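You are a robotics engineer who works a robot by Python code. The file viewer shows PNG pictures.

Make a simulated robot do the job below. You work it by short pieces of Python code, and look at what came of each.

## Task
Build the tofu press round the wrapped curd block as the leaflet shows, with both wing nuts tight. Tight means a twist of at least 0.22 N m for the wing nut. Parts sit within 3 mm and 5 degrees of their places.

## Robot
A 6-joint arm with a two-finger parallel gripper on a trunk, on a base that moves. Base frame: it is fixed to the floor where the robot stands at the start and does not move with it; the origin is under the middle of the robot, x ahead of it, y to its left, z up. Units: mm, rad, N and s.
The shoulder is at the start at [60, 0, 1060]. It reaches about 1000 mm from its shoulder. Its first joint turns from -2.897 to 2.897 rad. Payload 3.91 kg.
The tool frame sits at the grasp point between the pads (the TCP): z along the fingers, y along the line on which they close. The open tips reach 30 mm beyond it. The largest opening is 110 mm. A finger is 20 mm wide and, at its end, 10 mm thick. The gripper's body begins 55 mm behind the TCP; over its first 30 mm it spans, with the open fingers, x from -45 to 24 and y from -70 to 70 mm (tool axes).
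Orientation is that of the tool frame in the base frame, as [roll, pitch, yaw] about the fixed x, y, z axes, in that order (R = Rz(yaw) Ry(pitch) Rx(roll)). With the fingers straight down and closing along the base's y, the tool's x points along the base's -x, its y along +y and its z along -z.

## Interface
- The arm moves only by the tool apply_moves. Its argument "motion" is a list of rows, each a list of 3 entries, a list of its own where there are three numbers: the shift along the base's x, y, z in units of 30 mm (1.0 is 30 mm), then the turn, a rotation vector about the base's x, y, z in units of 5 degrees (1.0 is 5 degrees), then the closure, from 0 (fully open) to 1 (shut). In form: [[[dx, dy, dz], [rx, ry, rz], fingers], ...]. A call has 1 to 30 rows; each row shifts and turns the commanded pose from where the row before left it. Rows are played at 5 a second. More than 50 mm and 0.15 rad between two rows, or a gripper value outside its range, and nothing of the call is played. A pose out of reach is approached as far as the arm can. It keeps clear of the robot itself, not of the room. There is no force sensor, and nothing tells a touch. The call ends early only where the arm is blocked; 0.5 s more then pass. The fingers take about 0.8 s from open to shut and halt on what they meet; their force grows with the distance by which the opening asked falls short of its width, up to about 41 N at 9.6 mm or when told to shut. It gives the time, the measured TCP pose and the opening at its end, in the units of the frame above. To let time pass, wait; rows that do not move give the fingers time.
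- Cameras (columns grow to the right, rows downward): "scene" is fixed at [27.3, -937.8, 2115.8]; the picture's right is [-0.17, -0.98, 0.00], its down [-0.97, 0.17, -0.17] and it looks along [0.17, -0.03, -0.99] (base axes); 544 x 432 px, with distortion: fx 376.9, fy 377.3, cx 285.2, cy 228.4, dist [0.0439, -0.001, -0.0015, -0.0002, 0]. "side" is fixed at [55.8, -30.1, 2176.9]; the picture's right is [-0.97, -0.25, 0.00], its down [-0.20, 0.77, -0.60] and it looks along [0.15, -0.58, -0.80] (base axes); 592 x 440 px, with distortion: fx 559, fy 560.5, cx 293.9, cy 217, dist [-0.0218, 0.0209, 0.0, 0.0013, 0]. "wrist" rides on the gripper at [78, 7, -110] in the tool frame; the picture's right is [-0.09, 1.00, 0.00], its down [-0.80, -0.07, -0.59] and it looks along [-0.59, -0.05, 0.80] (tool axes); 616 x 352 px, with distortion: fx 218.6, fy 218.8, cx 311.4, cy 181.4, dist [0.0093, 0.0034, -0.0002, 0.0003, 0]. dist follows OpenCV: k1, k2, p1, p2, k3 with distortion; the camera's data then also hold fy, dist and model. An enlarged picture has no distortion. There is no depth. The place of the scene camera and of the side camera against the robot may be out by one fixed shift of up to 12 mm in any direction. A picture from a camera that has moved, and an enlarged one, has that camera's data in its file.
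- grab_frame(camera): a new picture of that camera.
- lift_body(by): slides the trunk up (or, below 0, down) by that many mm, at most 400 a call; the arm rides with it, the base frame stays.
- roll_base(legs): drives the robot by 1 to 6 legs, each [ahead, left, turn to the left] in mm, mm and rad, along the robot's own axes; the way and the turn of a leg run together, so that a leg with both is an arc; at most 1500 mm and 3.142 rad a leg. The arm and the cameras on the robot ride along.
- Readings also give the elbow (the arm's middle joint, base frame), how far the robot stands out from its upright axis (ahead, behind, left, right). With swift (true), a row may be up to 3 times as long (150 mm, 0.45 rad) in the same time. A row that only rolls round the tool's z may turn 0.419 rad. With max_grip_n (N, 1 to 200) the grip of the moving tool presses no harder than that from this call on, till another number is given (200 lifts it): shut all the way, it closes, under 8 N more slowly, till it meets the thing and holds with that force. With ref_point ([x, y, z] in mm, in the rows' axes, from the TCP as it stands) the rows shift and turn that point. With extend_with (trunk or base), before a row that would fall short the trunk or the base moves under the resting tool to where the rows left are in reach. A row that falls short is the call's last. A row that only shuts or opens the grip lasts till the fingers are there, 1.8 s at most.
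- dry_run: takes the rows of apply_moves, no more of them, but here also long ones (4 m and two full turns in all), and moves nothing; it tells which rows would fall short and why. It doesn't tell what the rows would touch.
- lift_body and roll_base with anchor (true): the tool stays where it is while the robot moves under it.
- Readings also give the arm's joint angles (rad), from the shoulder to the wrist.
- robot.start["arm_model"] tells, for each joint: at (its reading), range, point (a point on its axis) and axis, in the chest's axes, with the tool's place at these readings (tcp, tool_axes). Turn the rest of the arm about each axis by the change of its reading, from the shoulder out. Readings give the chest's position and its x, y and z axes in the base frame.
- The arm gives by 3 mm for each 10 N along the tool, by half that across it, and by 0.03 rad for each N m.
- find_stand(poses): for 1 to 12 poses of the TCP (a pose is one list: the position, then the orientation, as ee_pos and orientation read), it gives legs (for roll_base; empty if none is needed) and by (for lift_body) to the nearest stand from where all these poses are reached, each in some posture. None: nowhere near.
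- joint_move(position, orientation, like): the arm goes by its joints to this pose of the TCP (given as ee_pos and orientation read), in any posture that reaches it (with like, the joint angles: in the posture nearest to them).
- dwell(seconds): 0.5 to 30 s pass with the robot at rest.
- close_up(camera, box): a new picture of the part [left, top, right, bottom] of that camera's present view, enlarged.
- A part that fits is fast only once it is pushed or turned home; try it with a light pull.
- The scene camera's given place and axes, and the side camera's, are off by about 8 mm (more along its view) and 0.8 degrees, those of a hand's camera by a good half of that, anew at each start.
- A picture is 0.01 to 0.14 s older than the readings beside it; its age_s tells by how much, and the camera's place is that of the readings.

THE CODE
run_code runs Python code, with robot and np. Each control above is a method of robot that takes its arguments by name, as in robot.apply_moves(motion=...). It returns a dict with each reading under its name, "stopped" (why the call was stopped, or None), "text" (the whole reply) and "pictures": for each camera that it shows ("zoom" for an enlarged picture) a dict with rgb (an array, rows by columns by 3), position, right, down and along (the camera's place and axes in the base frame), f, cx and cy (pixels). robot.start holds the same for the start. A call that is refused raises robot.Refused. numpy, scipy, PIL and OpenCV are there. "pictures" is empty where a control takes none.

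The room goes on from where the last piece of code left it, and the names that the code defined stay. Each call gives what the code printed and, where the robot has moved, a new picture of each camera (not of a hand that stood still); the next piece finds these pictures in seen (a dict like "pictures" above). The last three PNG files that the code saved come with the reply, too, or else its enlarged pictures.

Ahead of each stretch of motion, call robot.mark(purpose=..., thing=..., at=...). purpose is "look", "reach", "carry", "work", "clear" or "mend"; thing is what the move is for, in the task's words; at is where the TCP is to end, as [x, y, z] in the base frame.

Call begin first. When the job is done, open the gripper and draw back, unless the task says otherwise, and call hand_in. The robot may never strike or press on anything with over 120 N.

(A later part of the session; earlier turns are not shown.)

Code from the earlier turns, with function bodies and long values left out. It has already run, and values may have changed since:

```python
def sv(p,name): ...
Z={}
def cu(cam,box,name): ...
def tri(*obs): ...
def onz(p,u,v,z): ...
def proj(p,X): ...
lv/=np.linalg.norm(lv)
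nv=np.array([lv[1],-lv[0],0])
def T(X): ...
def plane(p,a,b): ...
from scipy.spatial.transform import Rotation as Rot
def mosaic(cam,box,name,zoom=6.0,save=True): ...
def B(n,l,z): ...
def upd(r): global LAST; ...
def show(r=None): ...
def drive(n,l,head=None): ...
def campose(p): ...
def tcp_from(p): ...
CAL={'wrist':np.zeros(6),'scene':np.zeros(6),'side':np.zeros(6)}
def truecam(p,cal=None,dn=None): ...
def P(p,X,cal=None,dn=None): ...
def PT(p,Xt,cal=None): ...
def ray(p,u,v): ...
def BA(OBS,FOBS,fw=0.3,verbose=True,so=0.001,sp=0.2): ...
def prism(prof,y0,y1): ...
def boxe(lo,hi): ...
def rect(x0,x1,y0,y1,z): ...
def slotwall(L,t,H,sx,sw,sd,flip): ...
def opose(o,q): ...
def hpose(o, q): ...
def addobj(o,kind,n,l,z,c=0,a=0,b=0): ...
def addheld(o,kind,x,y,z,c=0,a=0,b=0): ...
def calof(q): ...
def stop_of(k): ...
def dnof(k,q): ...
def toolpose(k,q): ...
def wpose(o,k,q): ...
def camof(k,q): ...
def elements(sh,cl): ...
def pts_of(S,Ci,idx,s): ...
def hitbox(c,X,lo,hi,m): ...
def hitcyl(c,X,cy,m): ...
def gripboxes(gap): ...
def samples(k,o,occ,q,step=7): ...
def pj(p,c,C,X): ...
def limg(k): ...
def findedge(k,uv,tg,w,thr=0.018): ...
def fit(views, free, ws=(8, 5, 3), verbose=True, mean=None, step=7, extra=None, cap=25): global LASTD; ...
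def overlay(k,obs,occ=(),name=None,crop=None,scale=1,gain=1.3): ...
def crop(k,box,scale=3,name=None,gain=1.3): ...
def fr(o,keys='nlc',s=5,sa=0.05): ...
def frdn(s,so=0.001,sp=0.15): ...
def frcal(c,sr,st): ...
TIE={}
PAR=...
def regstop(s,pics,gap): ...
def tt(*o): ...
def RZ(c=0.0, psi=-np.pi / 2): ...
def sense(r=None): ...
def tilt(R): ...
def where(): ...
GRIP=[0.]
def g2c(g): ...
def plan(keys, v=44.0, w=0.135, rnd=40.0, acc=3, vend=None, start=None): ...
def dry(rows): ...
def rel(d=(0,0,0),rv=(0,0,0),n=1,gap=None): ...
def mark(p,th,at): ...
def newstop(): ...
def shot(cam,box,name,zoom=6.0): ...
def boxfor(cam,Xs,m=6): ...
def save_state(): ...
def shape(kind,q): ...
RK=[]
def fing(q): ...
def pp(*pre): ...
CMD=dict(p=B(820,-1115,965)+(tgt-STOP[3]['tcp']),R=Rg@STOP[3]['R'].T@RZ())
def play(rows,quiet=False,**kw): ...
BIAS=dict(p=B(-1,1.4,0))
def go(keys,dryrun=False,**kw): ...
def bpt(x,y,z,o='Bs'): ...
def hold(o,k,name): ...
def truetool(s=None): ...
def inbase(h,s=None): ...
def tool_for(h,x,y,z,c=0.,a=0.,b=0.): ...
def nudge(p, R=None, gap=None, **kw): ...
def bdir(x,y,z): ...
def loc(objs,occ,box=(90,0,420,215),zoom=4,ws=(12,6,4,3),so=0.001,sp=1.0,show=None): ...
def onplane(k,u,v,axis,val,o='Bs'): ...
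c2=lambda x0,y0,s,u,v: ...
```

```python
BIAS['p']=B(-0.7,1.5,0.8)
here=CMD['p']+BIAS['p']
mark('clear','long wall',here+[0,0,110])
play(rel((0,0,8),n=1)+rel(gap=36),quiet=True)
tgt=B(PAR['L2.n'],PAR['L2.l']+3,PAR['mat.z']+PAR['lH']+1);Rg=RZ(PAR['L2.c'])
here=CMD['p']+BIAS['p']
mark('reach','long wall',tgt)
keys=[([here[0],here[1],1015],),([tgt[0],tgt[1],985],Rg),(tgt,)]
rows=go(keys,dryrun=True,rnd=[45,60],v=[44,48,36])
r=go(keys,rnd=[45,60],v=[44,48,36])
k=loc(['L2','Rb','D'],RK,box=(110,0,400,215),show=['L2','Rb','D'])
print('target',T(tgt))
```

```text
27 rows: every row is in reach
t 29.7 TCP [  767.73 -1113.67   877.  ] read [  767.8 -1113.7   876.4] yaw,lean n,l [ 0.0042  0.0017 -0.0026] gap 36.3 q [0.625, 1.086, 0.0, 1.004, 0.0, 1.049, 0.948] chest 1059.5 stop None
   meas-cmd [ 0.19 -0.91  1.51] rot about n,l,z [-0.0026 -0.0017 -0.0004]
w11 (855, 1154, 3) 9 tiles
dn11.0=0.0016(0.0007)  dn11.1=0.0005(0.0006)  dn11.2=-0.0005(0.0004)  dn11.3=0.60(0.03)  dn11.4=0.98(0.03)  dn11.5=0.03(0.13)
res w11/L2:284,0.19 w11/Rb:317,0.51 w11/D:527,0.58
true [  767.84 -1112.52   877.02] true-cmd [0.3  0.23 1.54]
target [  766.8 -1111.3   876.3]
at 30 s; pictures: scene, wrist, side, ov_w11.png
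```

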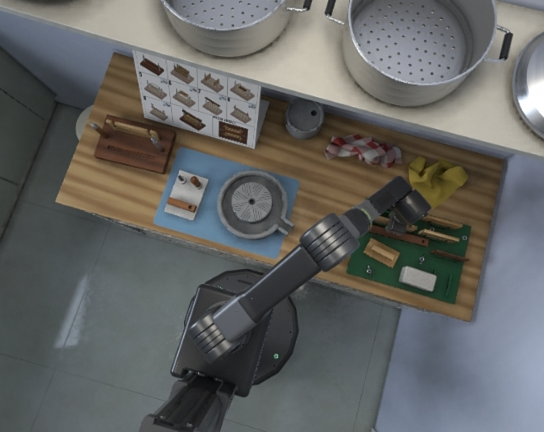

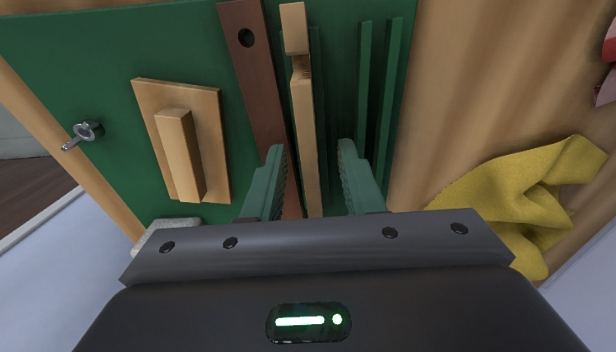

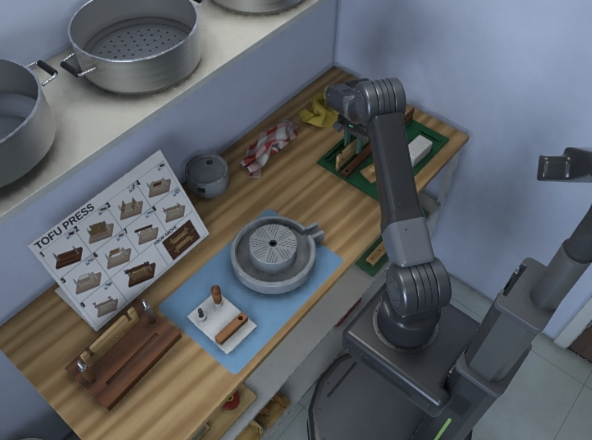

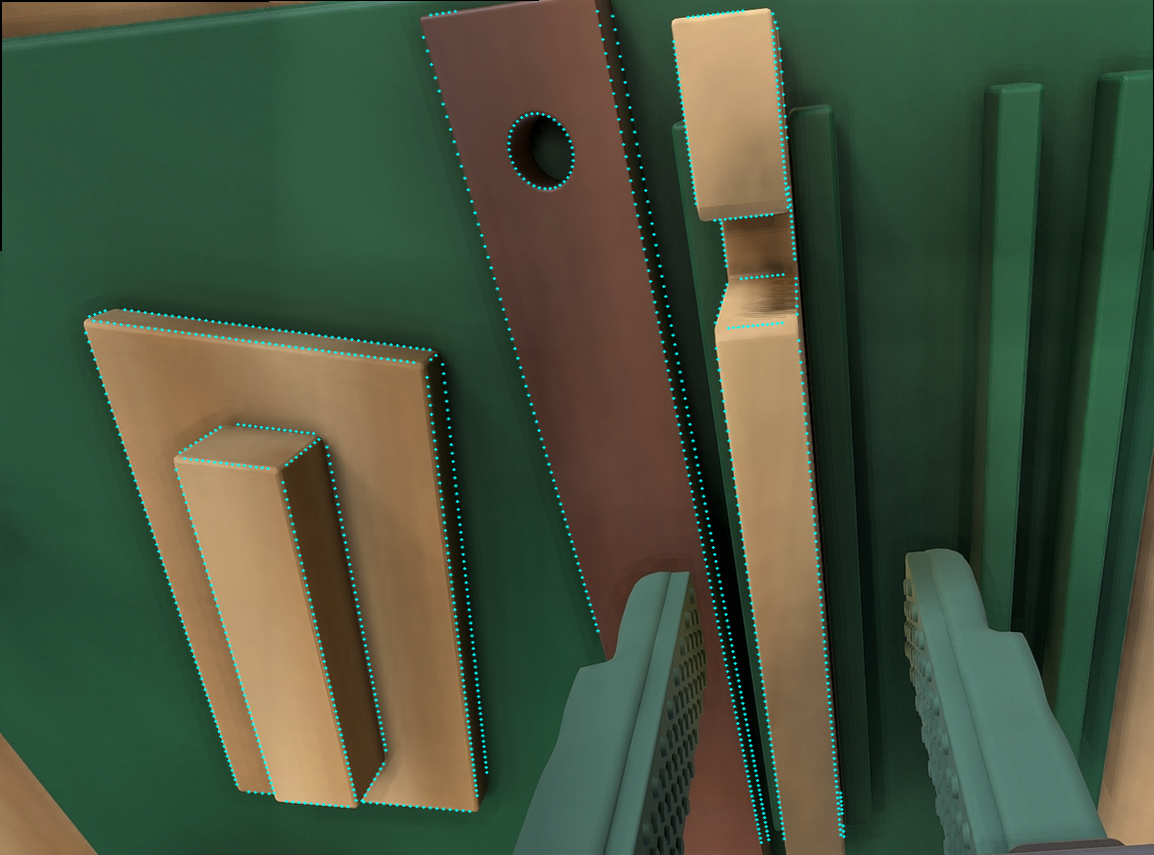

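```python
r=play(rel((-0.7,0,0),gap=22)+rel(gap=0))
k=loc(['Rb','D'],RK+['L2'],box=(110,0,400,215))
fit({k:(['L2'],RK)},{**fr('L2','nlc',1,0.005),'L2.a':0.005},ws=(8,4,3))
hold('L2',k,'H2')
p,R=tool_for('H2',0,PAR['gy'],5)
here=CMD['p']+BIAS['p']
mark('carry','long wall',p-[0,0,10])
keys=[([here[0],here[1],1020],),([p[0],p[1],1020],RZ(PAR['Bs.c']-0.002)),(p,)]
r=go(keys,rnd=[70,45],v=[40,48,30])
k=loc(['Bs','L1'],['H2'],show=['H2','Bs','L1']);inbase('H2')
```

```text
t 30.9 TCP [  766.17 -1112.04   875.96] read [  766.5 -1113.1   876.4] yaw,lean n,l [ 0.0026 -0.0016  0.0006] gap 9.2 q [0.625, 1.086, 0.0, 1.007, 0.0, 1.049, 0.946] chest 1059.5 stop None
   meas-cmd [-0.67  0.72  0.48] rot about n,l,z [ 0.0006  0.0016 -0.002 ]
w12 (855, 1154, 3) 9 tiles
dn12.0=0.0001(0.0009)  dn12.1=-0.0003(0.0009)  dn12.2=0.0010(0.0006)  dn12.3=0.46(0.08)  dn12.4=-0.31(0.07)  dn12.5=0.35(0.15)
res w12/Rb:237,0.60 w12/D:533,0.53
true [  766.73 -1112.12   876.31] true-cmd [-0.12  0.64  0.82]
L2.n=766.59(0.11)  L2.l=-1114.54(0.03)  L2.c=0.0041(0.0011)  L2.a=0.0035(0.0014)
res w12/L2:217,0.53
H2.x=-2.48  H2.y=-0.05  H2.z=66.28  H2.a=0.0020  H2.b=0.0008  H2.c=0.0005
t 37.7 TCP [ 753.35 -175.35  902.42] read [ 752.6 -175.5  903.2] yaw,lean n,l [ 0.0457 -0.0057 -0.0025] gap 9.2 q [-0.908, 1.148, 0.0, 0.782, 0.002, 1.215, 2.436] chest 1060.4 stop None
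   meas-cmd [-0.47 -0.74  1.13] rot about n,l,z [-0.0026  0.0057 -0.0029]
w13 (855, 1311, 3) 9 tiles
dn13.0=-0.0001(0.0010)  dn13.1=-0.0002(0.0009)  dn13.2=0.0005(0.0007)  dn13.3=0.31(0.09)  dn13.4=0.36(0.11)  dn13.5=0.83(0.14)
res w13/Bs:287,0.49 w13/L1:62,0.41
true [ 753.47 -174.89  903.25] true-cmd [-0.34 -0.28  1.96]
H2 in base frame [-1.99 36.21  6.17] angles [ 0.0076  0.0031 -0.0038]
at 38 s; pictures: scene, wrist, side, ov_w13.png
```

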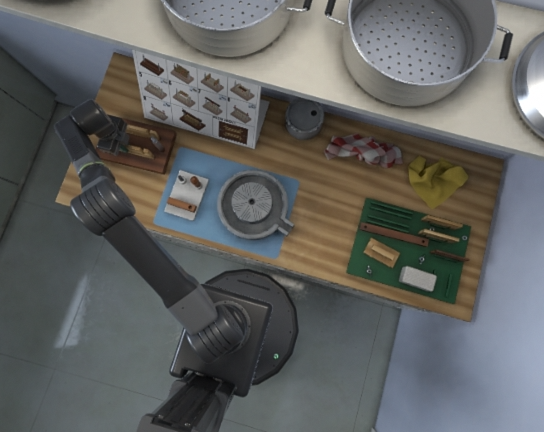

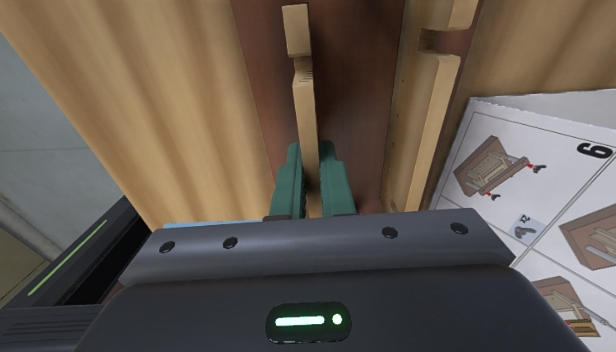

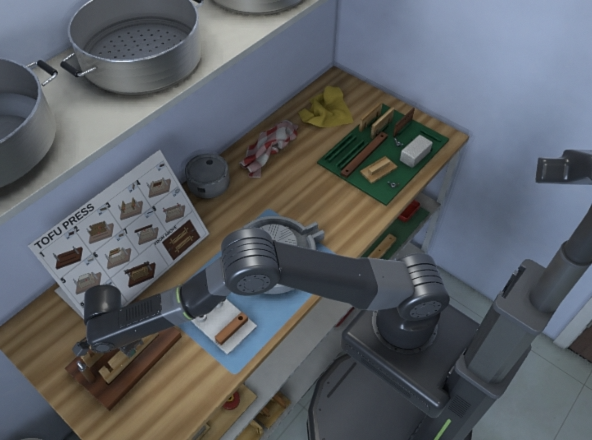

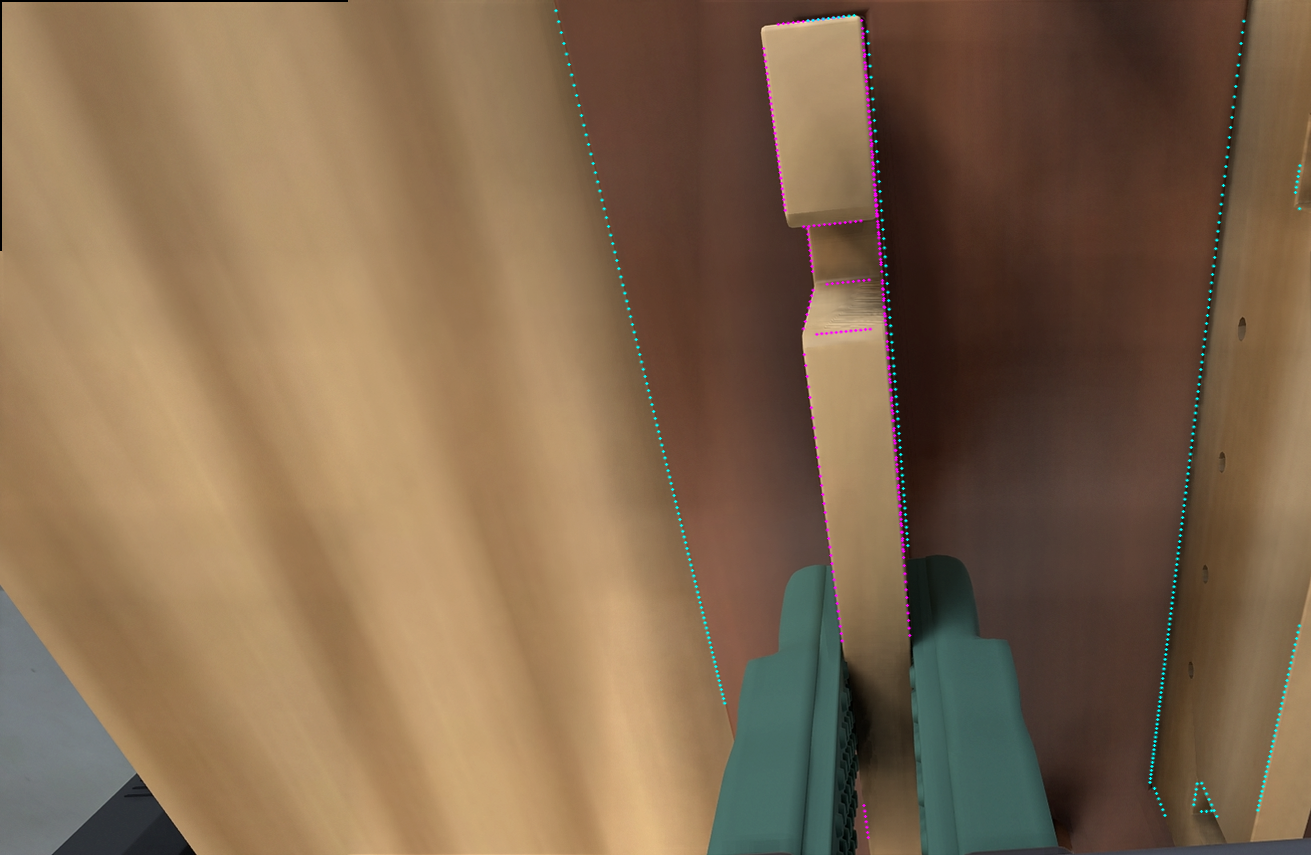

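```python
shot('wrist',[225,0,490,215],'w13b',zoom=4)
fit({'w13b':(['Bs','L1'],['H2'])},{**frdn(13,0.001,1),'L1.a':0.005,'L1.z':0.5,'L1.n':0.3},ws=(8,4,3));x,e=inbase('H2')
overlay('w13b',['Bs','L1','H2'])
```

```text
w13b (856, 1055, 3) 6 tiles
dn13.0=-0.0003(0.0009)  dn13.1=0.0003(0.0009)  dn13.2=0.0013(0.0006)  dn13.3=0.23(0.09)  dn13.4=0.20(0.08)  dn13.5=0.63(0.15)  L1.a=0.0025(0.0024)  L1.z=825.36(0.29)  L1.n=825.26(0.15)
res w13b/Bs:429,0.29 w13b/L1:307,0.50
H2 in base frame [-2.2  36.25  5.97] angles [ 0.008   0.0035 -0.003 ]
at 38 s; pictures: w13b.png, ov_w13b.png
```

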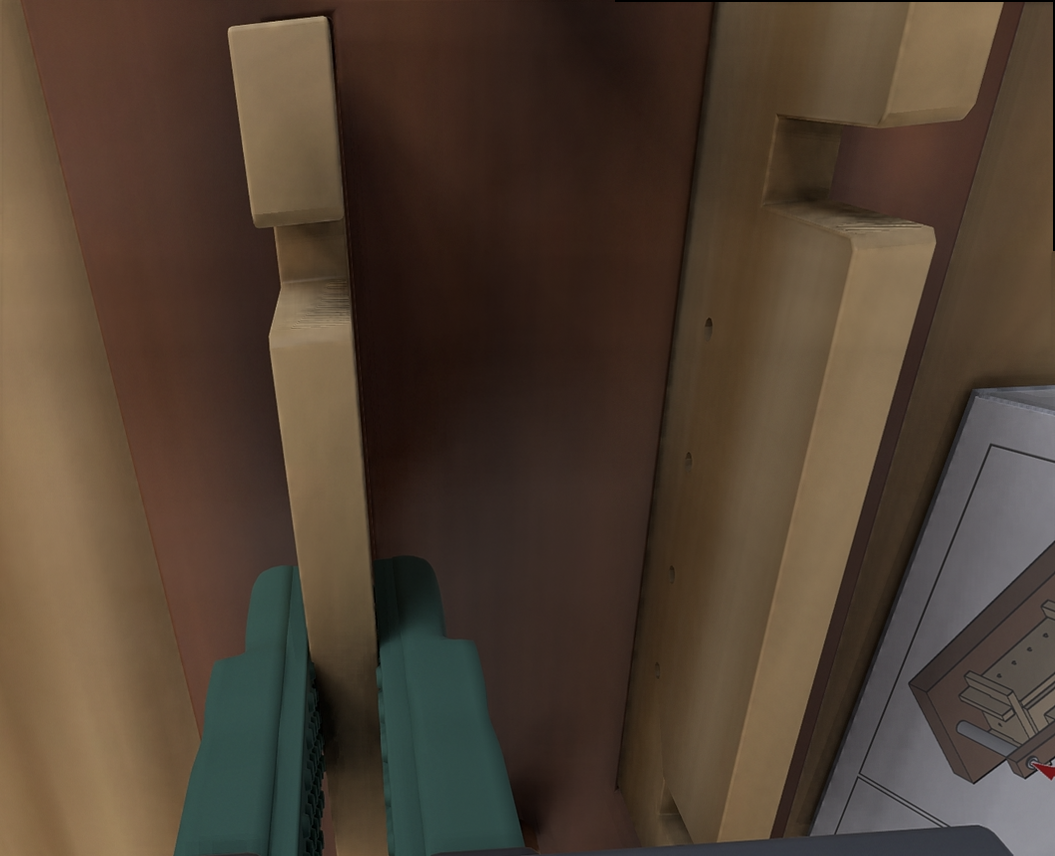

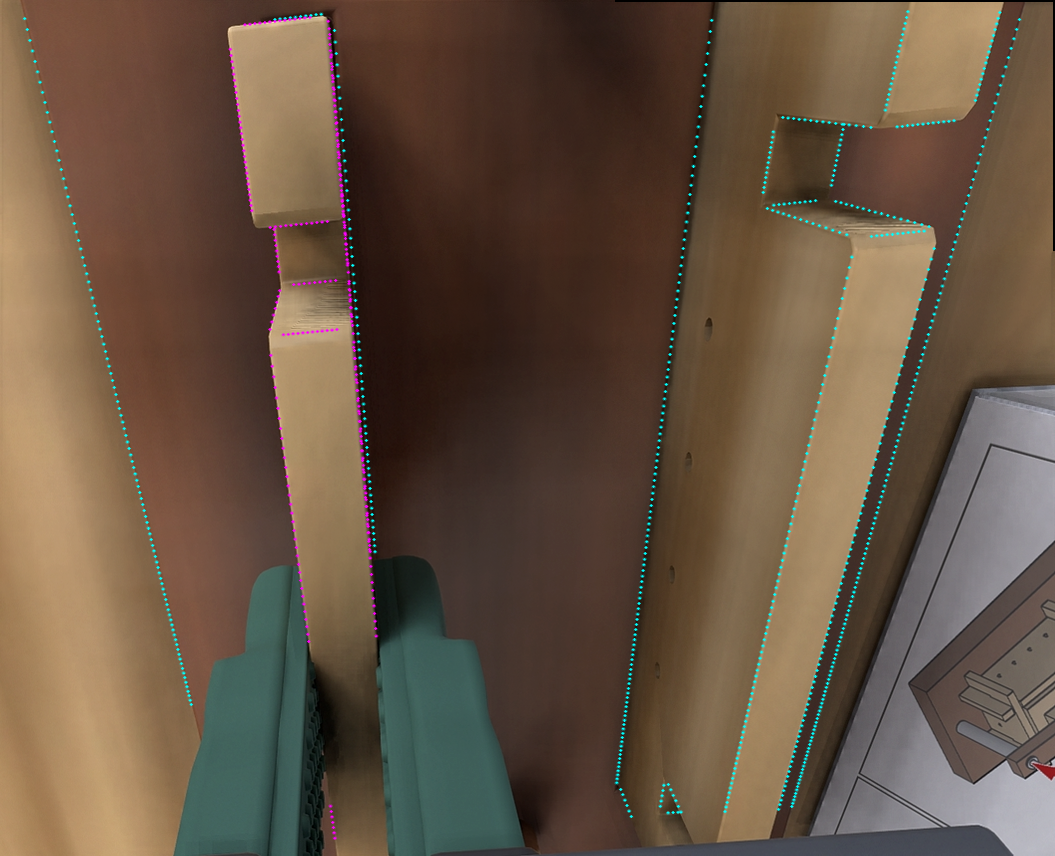

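```python
mark('work','long wall',p-[0,0,10])
r=play(rel(bdir(1.7,-0.4,-2.0),rv=(0.001,-0.003,0))+rel((0,0,-3),n=1)+rel((0,0,-10),n=3))
k=loc(['Bs','L1'],['H2'],box=(225,0,490,215),show=['H2','Bs','L1']);inbase('H2')
```

```text
t 38.9 TCP [ 753.05 -171.51  891.9 ] read [ 752.1 -172.9  891.4] yaw,lean n,l [ 0.0467  0.0036 -0.0039] gap 9.2 q [-0.913, 1.166, 0.0, 0.78, -0.005, 1.194, 2.442] chest 1060.0 stop None
   meas-cmd [-1.07  1.38  5.6 ] rot about n,l,z [-0.0049 -0.0006 -0.0019]
w14 (856, 1055, 3) 6 tiles
dn14.0=-0.0007(0.0009)  dn14.1=0.0007(0.0008)  dn14.2=0.0014(0.0007)  dn14.3=-0.53(0.07)  dn14.4=-0.85(0.08)  dn14.5=-0.10(0.13)
res w14/Bs:291,1.06 w14/L1:275,0.36
true [ 752.95 -172.51  891.79] true-cmd [-1.17  0.39  5.5 ]
H2 in base frame [ 0.22 36.03 -5.29] angles [-0.001   0.0059 -0.0019]
at 39 s; pictures: scene, wrist, side, ov_w14.png
```

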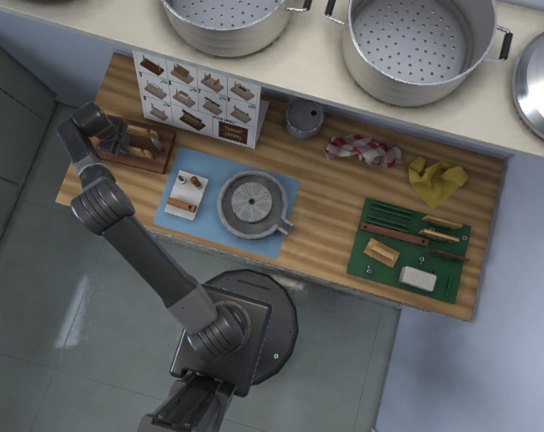

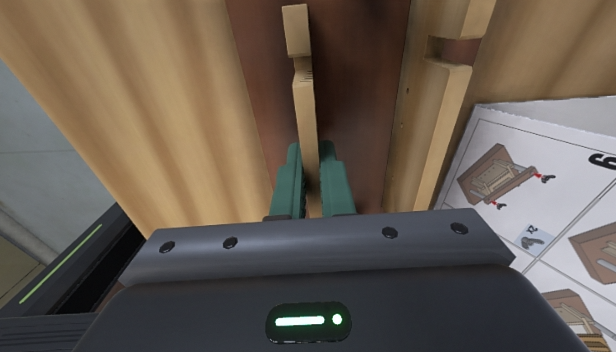

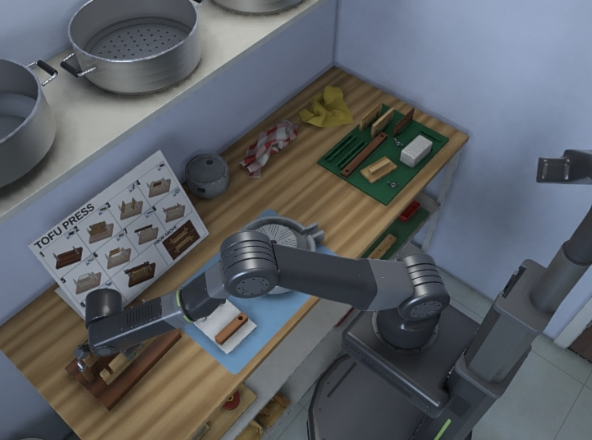

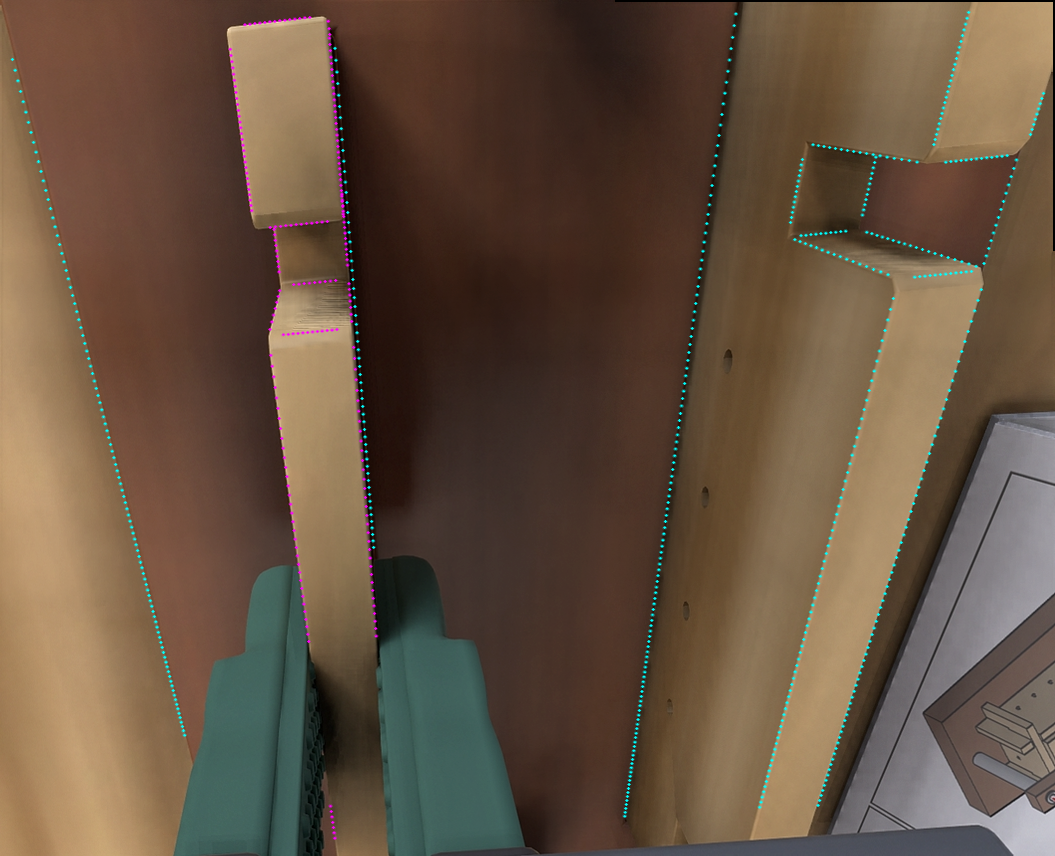

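```python
x,e=inbase('H2');X=bpt(*x)
addobj('L2','long',X@nv,X@lv,PAR['L1.z'],c=PAR['Bs.c']-0.001);TIE.pop('L2.z')
def dryposes(poses):
    p0,R0=CMD['p'],CMD['R'];rows=[]
    for p,R in poses:
        p=np.array(p)-BIAS['p'];rows.append([list(map(float,(p-p0)/30)),list(map(float,Rot.from_matrix(R@R0.T).as_rotvec()/np.radians(5))),GRIP[0]]);p0,R0=p,R
    print(robot.dry_run(motion=rows)['text'])
dryposes([(B(767,-1275,960),RZ()),(B(767,-1275,877),RZ()),(B(767,-1275,930),RZ()),(B(770,-1200,1015),RZ())])
dryposes([(B(777,-200,1020),RZ(0.05,0)),(B(777,-112,1010),RZ(0.05,0)),(B(777,-112,960),RZ(0.05,0)),(B(777,-112,890),RZ(0.05,0))])
```

```text
H2 in base frame [ 0.22 36.03 -5.29] angles [-0.001   0.0059 -0.0019]
every row is in reach
every row is in reach
at 39 s; pictures: scene, wrist, side
```

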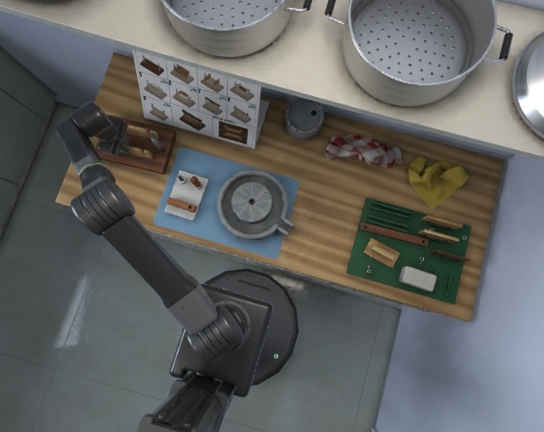

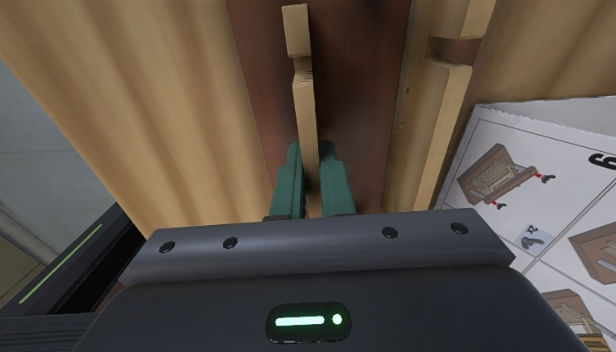

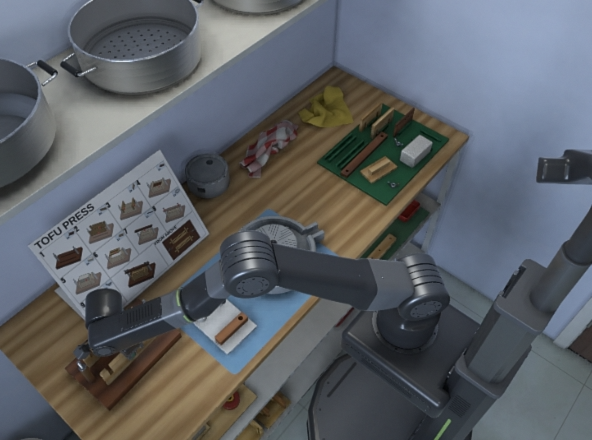

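```python
BM=B(0.2,0.4,1.3);BP=B(-0.3,0.0,1.9)
here=CMD['p']+BIAS['p']
mark('clear','long wall',here+[0,0,110])
play(rel((0,0,4),n=1)+rel(gap=36),quiet=True)
BIAS['p']=BM
tgt=B(PAR['E2.n'],PAR['E2.l']+5,PAR['mat.z']+PAR['eH']+8);Rg=RZ(PAR['E2.c'])
here=CMD['p']+BIAS['p']
mark('reach','end wall',tgt)
keys=[([here[0],here[1],1015],),([tgt[0],tgt[1],965],Rg),(tgt,)]
r=go(keys,rnd=[45,45],v=[44,48,36])
k=loc(['E2','E1','F','Rb'],RK[2:],box=(150,0,450,215),show=['E2','E1','F','Rb','W1','W2','N2'])
print('target',T(tgt))
```

```text
t 46.4 TCP [  765.22 -1281.5    877.99] read [  764.7 -1281.4   876.4] yaw,lean n,l [ 0.0068 -0.0067  0.0007] gap 36.1 q [0.806, 1.415, 0.0, 0.274, -0.003, 1.454, 0.763] chest 1061.6 stop None
   meas-cmd [-2.28 -1.97  2.09] rot about n,l,z [0.0007 0.0067 0.0019]
w15 (856, 1194, 3) 9 tiles
dn15.0=-0.0007(0.0008)  dn15.1=-0.0003(0.0007)  dn15.2=0.0000(0.0004)  dn15.3=1.50(0.04)  dn15.4=-1.25(0.04)  dn15.5=-1.70(0.08)
res w15/E2:268,0.27 w15/E1:222,0.42 w15/F:80,0.30 w15/Rb:359,0.69
true [  767.12 -1281.97   876.29] true-cmd [-0.38 -2.44  0.38]
target [  767.7 -1279.1   877.2]
at 46 s; pictures: scene, wrist, side, ov_w15.png
```

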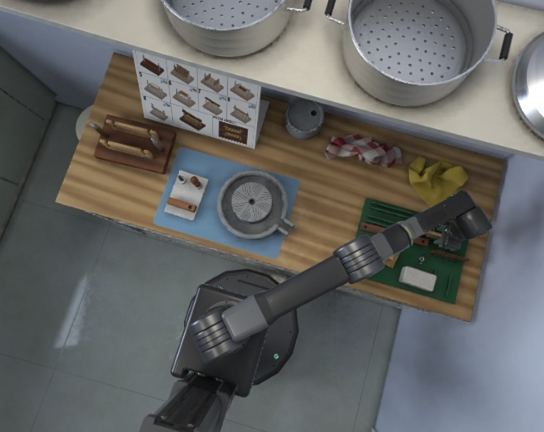

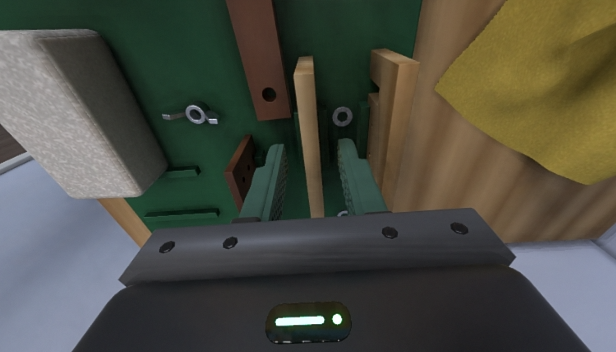

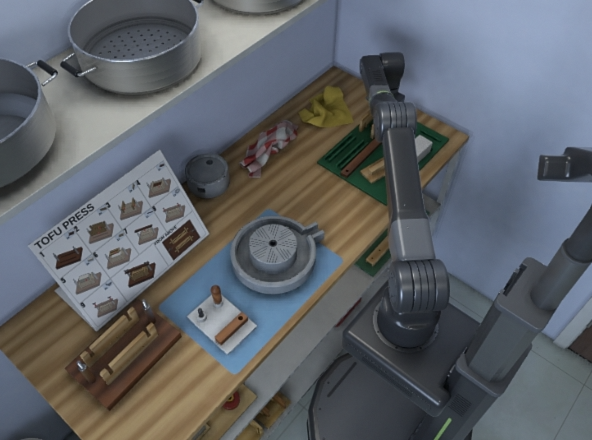

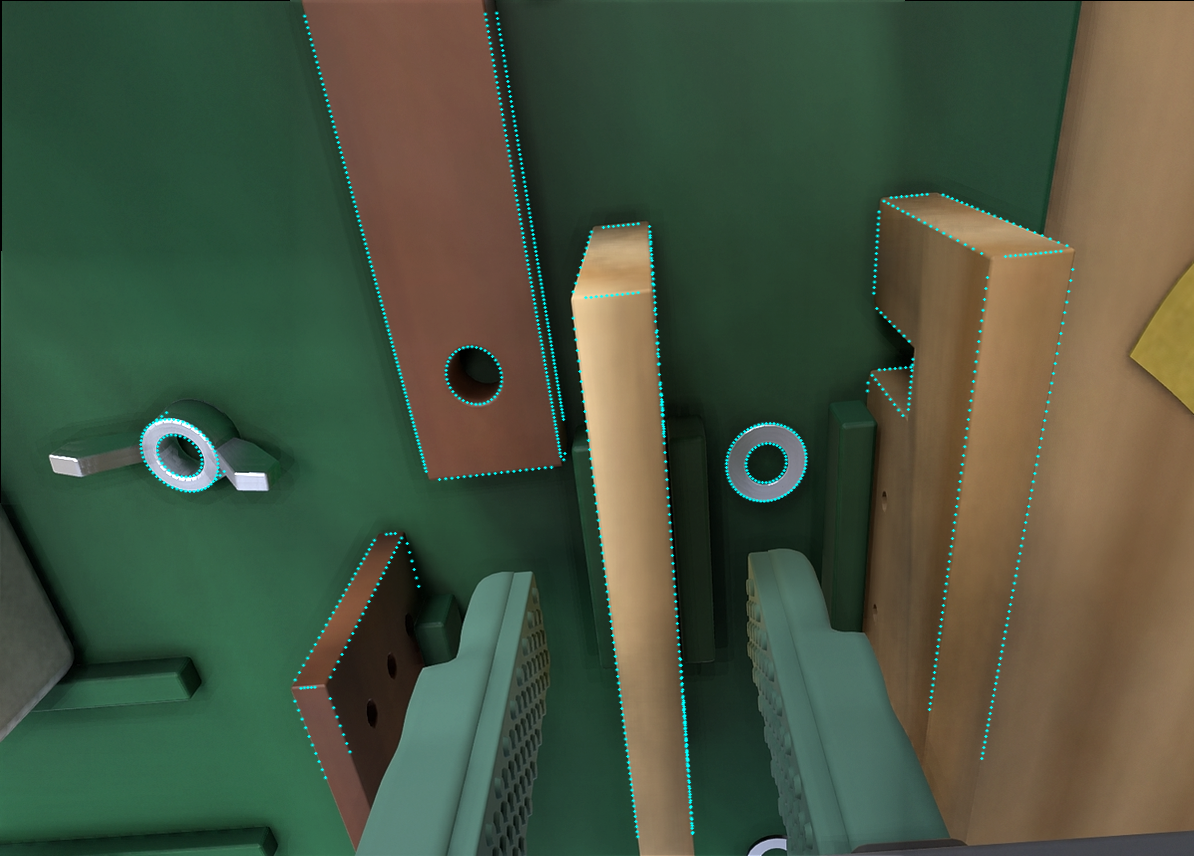

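```python
r=play(rel(gap=0))
k=loc(['E1','F','Rb'],RK[2:]+['E2'],box=(150,0,450,215))
fit({k:(['E2'],RK[2:])},{**fr('E2','nlc',1,0.005),'E2.a':0.005},ws=(8,4,3))
hold('E2',k,'H3')
p,R=tool_for('H3',62.1,0,66,c=np.pi/2)
print(T(p),tilt(R))
R=RZ(PAR['Bs.c'],0)
here=CMD['p']+BIAS['p'];BIAS['p']=BP
mark('carry','end wall',p-[0,0,66])
keys=[([here[0],here[1],965],),(B(770,-1100,1025),),(B(780,-230,1025),R),([p[0],p[1],1005],),(p,)]
go(keys,dryrun=True,rnd=[35,60,40,20],v=[40,48,48,40,25],acc=2.5)
```

```text
t 48.1 TCP [  767.58 -1279.1    877.02] read [  767.5 -1281.8   876.7] yaw,lean n,l [ 0.0059 -0.0056 -0.0049] gap 8.7 q [0.803, 1.403, 0.0, 0.302, -0.009, 1.433, 0.768] chest 1061.6 stop None
   meas-cmd [0.09 0.44 1.12] rot about n,l,z [-0.0049  0.0056  0.001 ]
w16 (856, 1194, 3) 9 tiles
dn16.0=-0.0005(0.0008)  dn16.1=0.0002(0.0009)  dn16.2=0.0003(0.0005)  dn16.3=-0.22(0.05)  dn16.4=-0.63(0.05)  dn16.5=0.41(0.08)
res w16/E1:274,0.43 w16/F:97,0.24 w16/Rb:367,0.57
true [  767.66 -1279.76   877.43] true-cmd [ 0.16 -0.22  1.53]
E2.n=767.52(0.11)  E2.l=-1282.56(0.08)  E2.c=0.0050(0.0019)  E2.a=0.0026(0.0016)
res w16/E2:156,0.36
H3.x=-2.44  H3.y=0.21  H3.z=67.42  H3.a=-0.0029  H3.b=-0.0054  H3.c=-0.0012
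[ 783.3 -111.9  964.2] [ 1.6226  0.0055 -0.0026]
31 rows: every row is in reach
at 48 s; pictures: scene, wrist, side, 291_zoom.png, 292_zoom.png, 293_zoom.png
```

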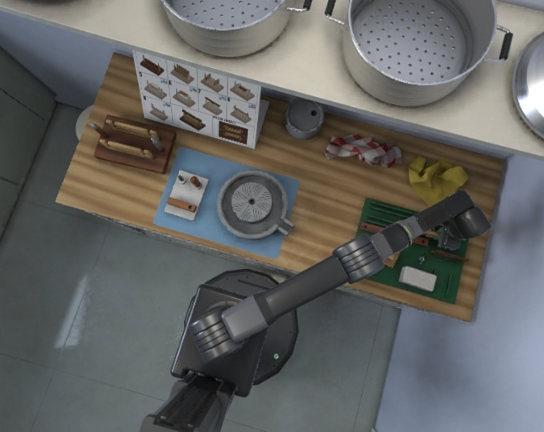

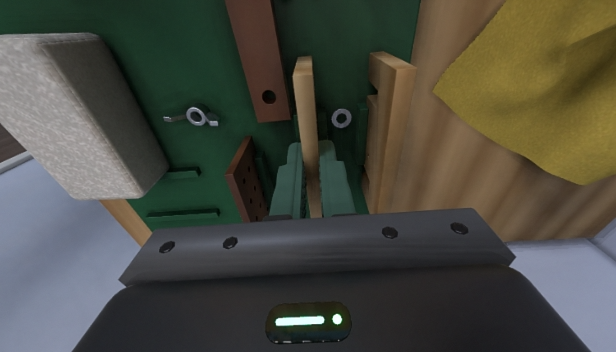

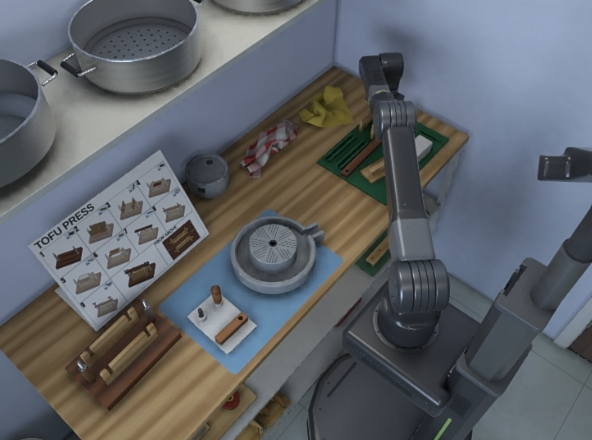

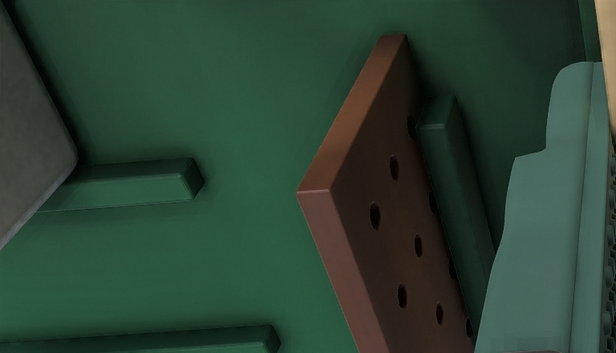

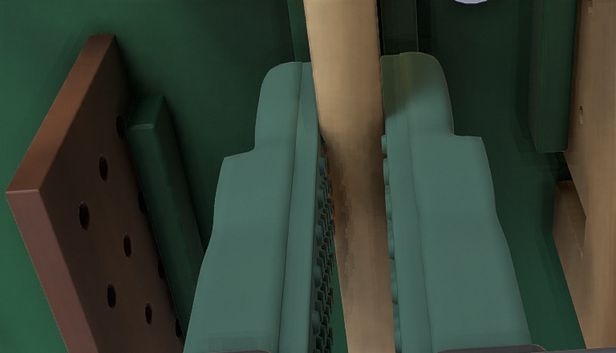

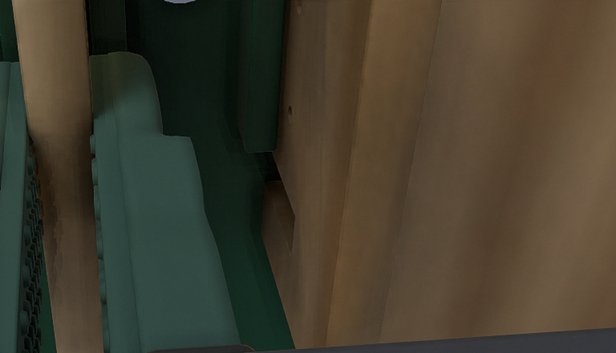

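```python
r=go(keys,rnd=[35,60,40,20],v=[44,49,49,44,28],acc=2.5)
k=loc(['Bs','L1','L2'],['H3'],box=(130,0,420,215),show=['H3','Bs','L1','L2']);inbase('H3')
```

```text
t 54.3 TCP [ 785.12 -111.56  965.76] read [ 784.2 -110.1  964.5] yaw,lean n,l [1.6129 0.0034 0.0009] gap 8.7 q [-0.929, 1.285, 0.0, 0.309, 0.0, 1.543, 0.89] chest 1060.5 stop None
   meas-cmd [1.52 0.3  3.45] rot about n,l,z [ 0.0009 -0.0034 -0.0085]
w17 (855, 1154, 3) 9 tiles
dn17.0=-0.0002(0.0006)  dn17.1=0.0001(0.0007)  dn17.2=0.0011(0.0004)  dn17.3=-1.74(0.09)  dn17.4=1.04(0.07)  dn17.5=-0.51(0.13)
res w17/Bs:768,0.88 w17/L1:191,0.66 w17/L2:271,0.25
true [ 783.1  -111.39  965.25] true-cmd [-0.5   0.47  2.94]
H3 in base frame [62.79  0.31 67.03] angles [-0.0034 -0.002   1.5622]
at 54 s; pictures: scene, wrist, side, ov_w17.png
```

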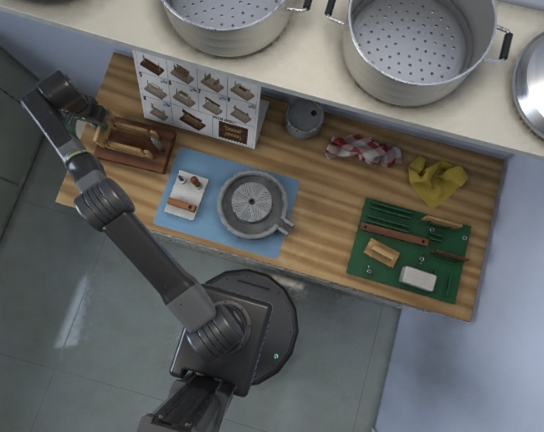

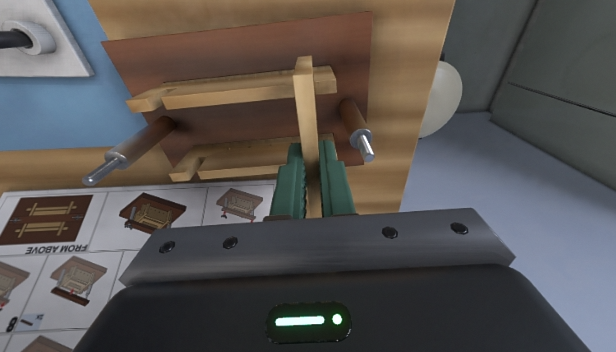

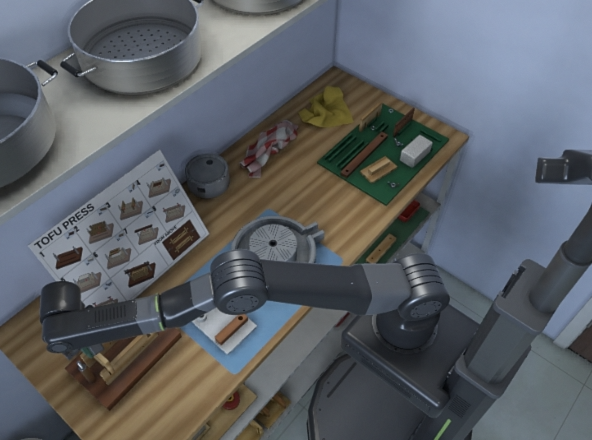

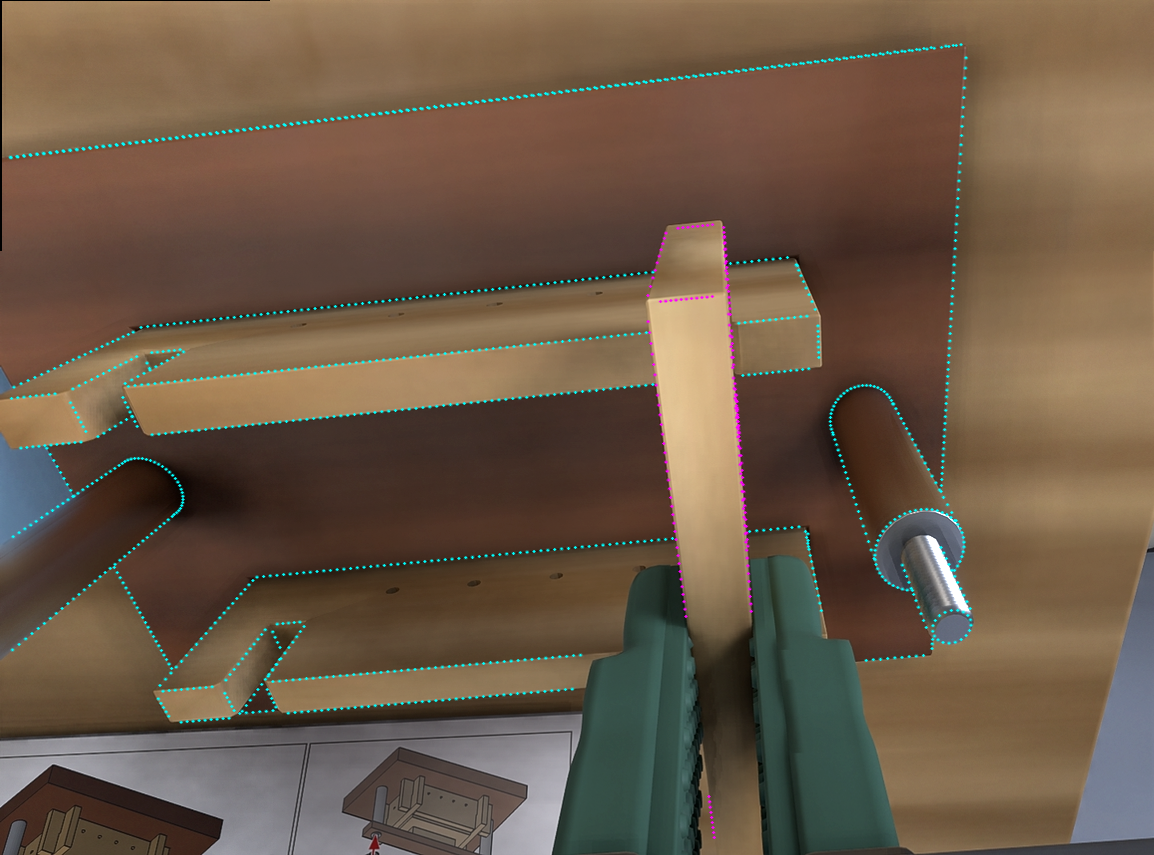

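```python
def relb(o):
    R,t=opose(o,PAR);Rb,tb=opose('Bs',PAR);print(o,'in base',(Rb.T@(t-tb)).round(2),Rot.from_matrix(Rb.T@R).as_euler('xyz').round(4))
VB={'w6':(['Bs'],['H1']),'w7':(['Bs'],['H1']),'w9':(['Bs'],['H1']),'w13b':(['Bs','L1'],['H2']),'w17':(['Bs','L1','L2'],['H3']),'sB0':(['Bs'],[]),'dB0':(['Bs'],[])}
fb={k:1 for k in 'bL bW bH gL gy gw px ph pr sh sr sr2'.split()}
for s_ in(6,7,9,13,17):fb.update(frdn(s_,0.001,1))
fb.update(fr('Bs','nlzc',1,0.003));fb.update({**fr('L1','nlzac',0.7,0.004),**fr('L2','nlzac',0.7,0.004)});fb.update({c+str(i):1.5 for c in('scene','side') for i in(3,4,5)})
fit(VB,fb,ws=(5,3,3))
relb('L1');relb('L2')
fit({'w17':(['H3'],['L1','L2'])},{'H3.x':1.5,'H3.y':0.5,'H3.z':0.5,'H3.b':0.005,'H3.c':0.003,'H3.a':0.003},ws=(8,5,3))
inbase('H3');overlay('w17',['H3','Bs','L1','L2'],crop=(560,180,1000,680),scale=2)
```

```text
bL=249.38(0.23)  bW=159.37(0.16)  bH=27.02(0.29)  gL=171.15(0.22)  gy=35.92(0.05)  gw=11.41(0.06)  px=101.94(0.09)  ph=82.42(0.20)  pr=8.87(0.03)  sh=111.14(0.23)  sr=3.96(0.07)  sr2=3.84(0.09)  dn6.0=0.0000(0.0009)  dn6.1=-0.0002(0.0009)  dn6.2=-0.0004(0.0007)  dn6.3=0.03(0.35)  dn6.4=-0.39(0.35)  dn6.5=-0.14(0.36)  dn7.0=0.0001(0.0009)  dn7.1=0.0002(0.0010)  dn7.2=0.0001(0.0008)  dn7.3=1.00(0.34)  dn7.4=-0.21(0.33)  dn7.5=-0.03(0.36)  dn9.0=0.0004(0.0009)  dn9.1=0.0002(0.0010)  dn9.2=0.0001(0.0008)  dn9.3=0.47(0.33)  dn9.4=0.00(0.32)  dn9.5=0.52(0.37)  dn13.0=-0.0006(0.0009)  dn13.1=0.0000(0.0008)  dn13.2=0.0004(0.0007)  dn13.3=0.27(0.31)  dn13.4=-0.00(0.31)  dn13.5=0.38(0.34)  dn17.0=-0.0003(0.0006)  dn17.1=0.0002(0.0008)  dn17.2=0.0005(0.0006)  dn17.3=-1.72(0.32)  dn17.4=0.72(0.31)  dn17.5=-0.73(0.33)  Bs.n=789.41(0.31)  Bs.l=-174.04(0.31)  Bs.z=830.70(0.39)  Bs.c=0.0498(0.0004)  L1.n=825.09(0.32)  L1.l=-171.98(0.31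)  L1.z=825.55(0.35)  L1.a=0.0020(0.0021)  L1.c=0.0476(0.0009)  L2.n=753.31(0.33)  L2.l=-175.21(0.32)  L2.z=825.28(0.40)  L2.a=-0.0004(0.0027)  L2.c=0.0500(0.0009)  scene3=10.81(0.55)  scene4=0.17(0.51)  scene5=5.81(0.94)  side3=6.74(0.53)  side4=-7.39(0.45)  side5=-7.98(0.94)
res w6/Bs:612,0.23 w7/Bs:493,0.38 w9/Bs:542,0.51 w13b/Bs:430,0.26 w13b/L1:309,0.14 w17/Bs:768,0.80 w17/L1:191,0.21 w17/L2:289,0.14 sB0/Bs:604,0.18 dB0/Bs:841,0.23
L1 in base [  0.28 -35.74  -5.15] [ 0.002   0.     -0.0022]
L2 in base [ 0.63 36.12 -5.42] [-0.0004  0.      0.0002]
H3.x=-1.88(0.12)  H3.y=0.11(0.07)  H3.z=67.34(0.44)  H3.b=-0.0072(0.0020)  H3.c=-0.0011(0.0015)  H3.a=-0.0002(0.0012)
res w17/H3:176,0.27
H3 in base frame [62.72  0.94 67.  ] angles [-0.0006 -0.0039  1.5625]
at 54 s; pictures: ov_w17.png
```

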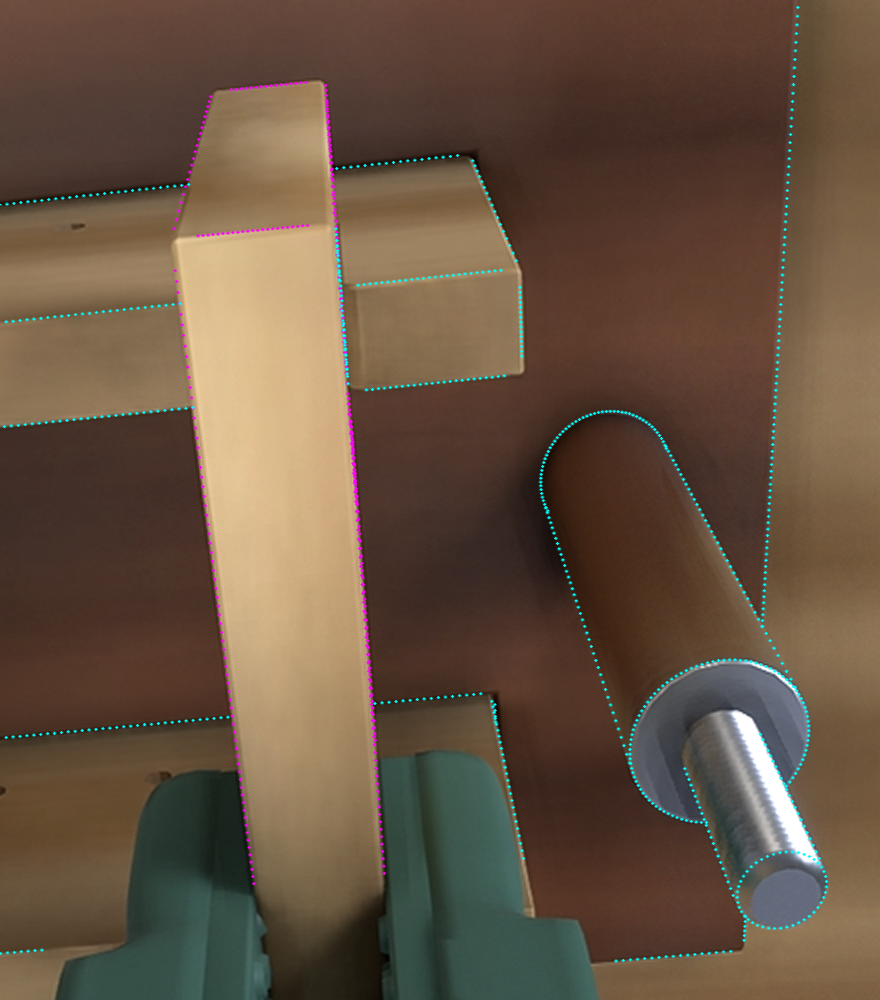

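```python
mark('work','end wall',p-[0,0,66])
r=play(plan([(CMD['p']+B(*bdir(-0.5,-0.7,-33)),Rot.from_rotvec([0,0,0.004]).as_matrix()@CMD['R'])],start=(CMD['p'],CMD['R']),v=20,acc=2))
k=loc(['Bs','L1','L2'],['H3'],box=(130,0,420,215),show=['H3','Bs','L1','L2']);inbase('H3')
```

```text
t 56.1 TCP [ 784.79 -112.74  930.85] read [ 784.5 -114.6  930.6] yaw,lean n,l [1.6209 0.0007 0.0019] gap 8.7 q [-0.925, 1.309, 0.0, 0.351, 0.0, 1.478, 0.878] chest 1060.5 stop None
   meas-cmd [ 0.47 -0.42  1.53] rot about n,l,z [ 0.0019 -0.0007 -0.0044]
w18 (855, 1154, 3) 9 tiles
dn18.0=-0.0012(0.0005)  dn18.1=-0.0017(0.0007)  dn18.2=0.0018(0.0004)  dn18.3=-0.83(0.07)  dn18.4=-0.55(0.04)  dn18.5=1.02(0.10)
res w18/Bs:797,0.54 w18/L1:209,0.30 w18/L2:310,0.91
true [ 784.28 -113.6   931.87] true-cmd [-0.04 -1.28  2.56]
H3 in base frame [60.83  0.05 33.84] angles [-0.0017 -0.0044  1.5718]
at 56 s; pictures: scene, wrist, side, ov_w18.png
```

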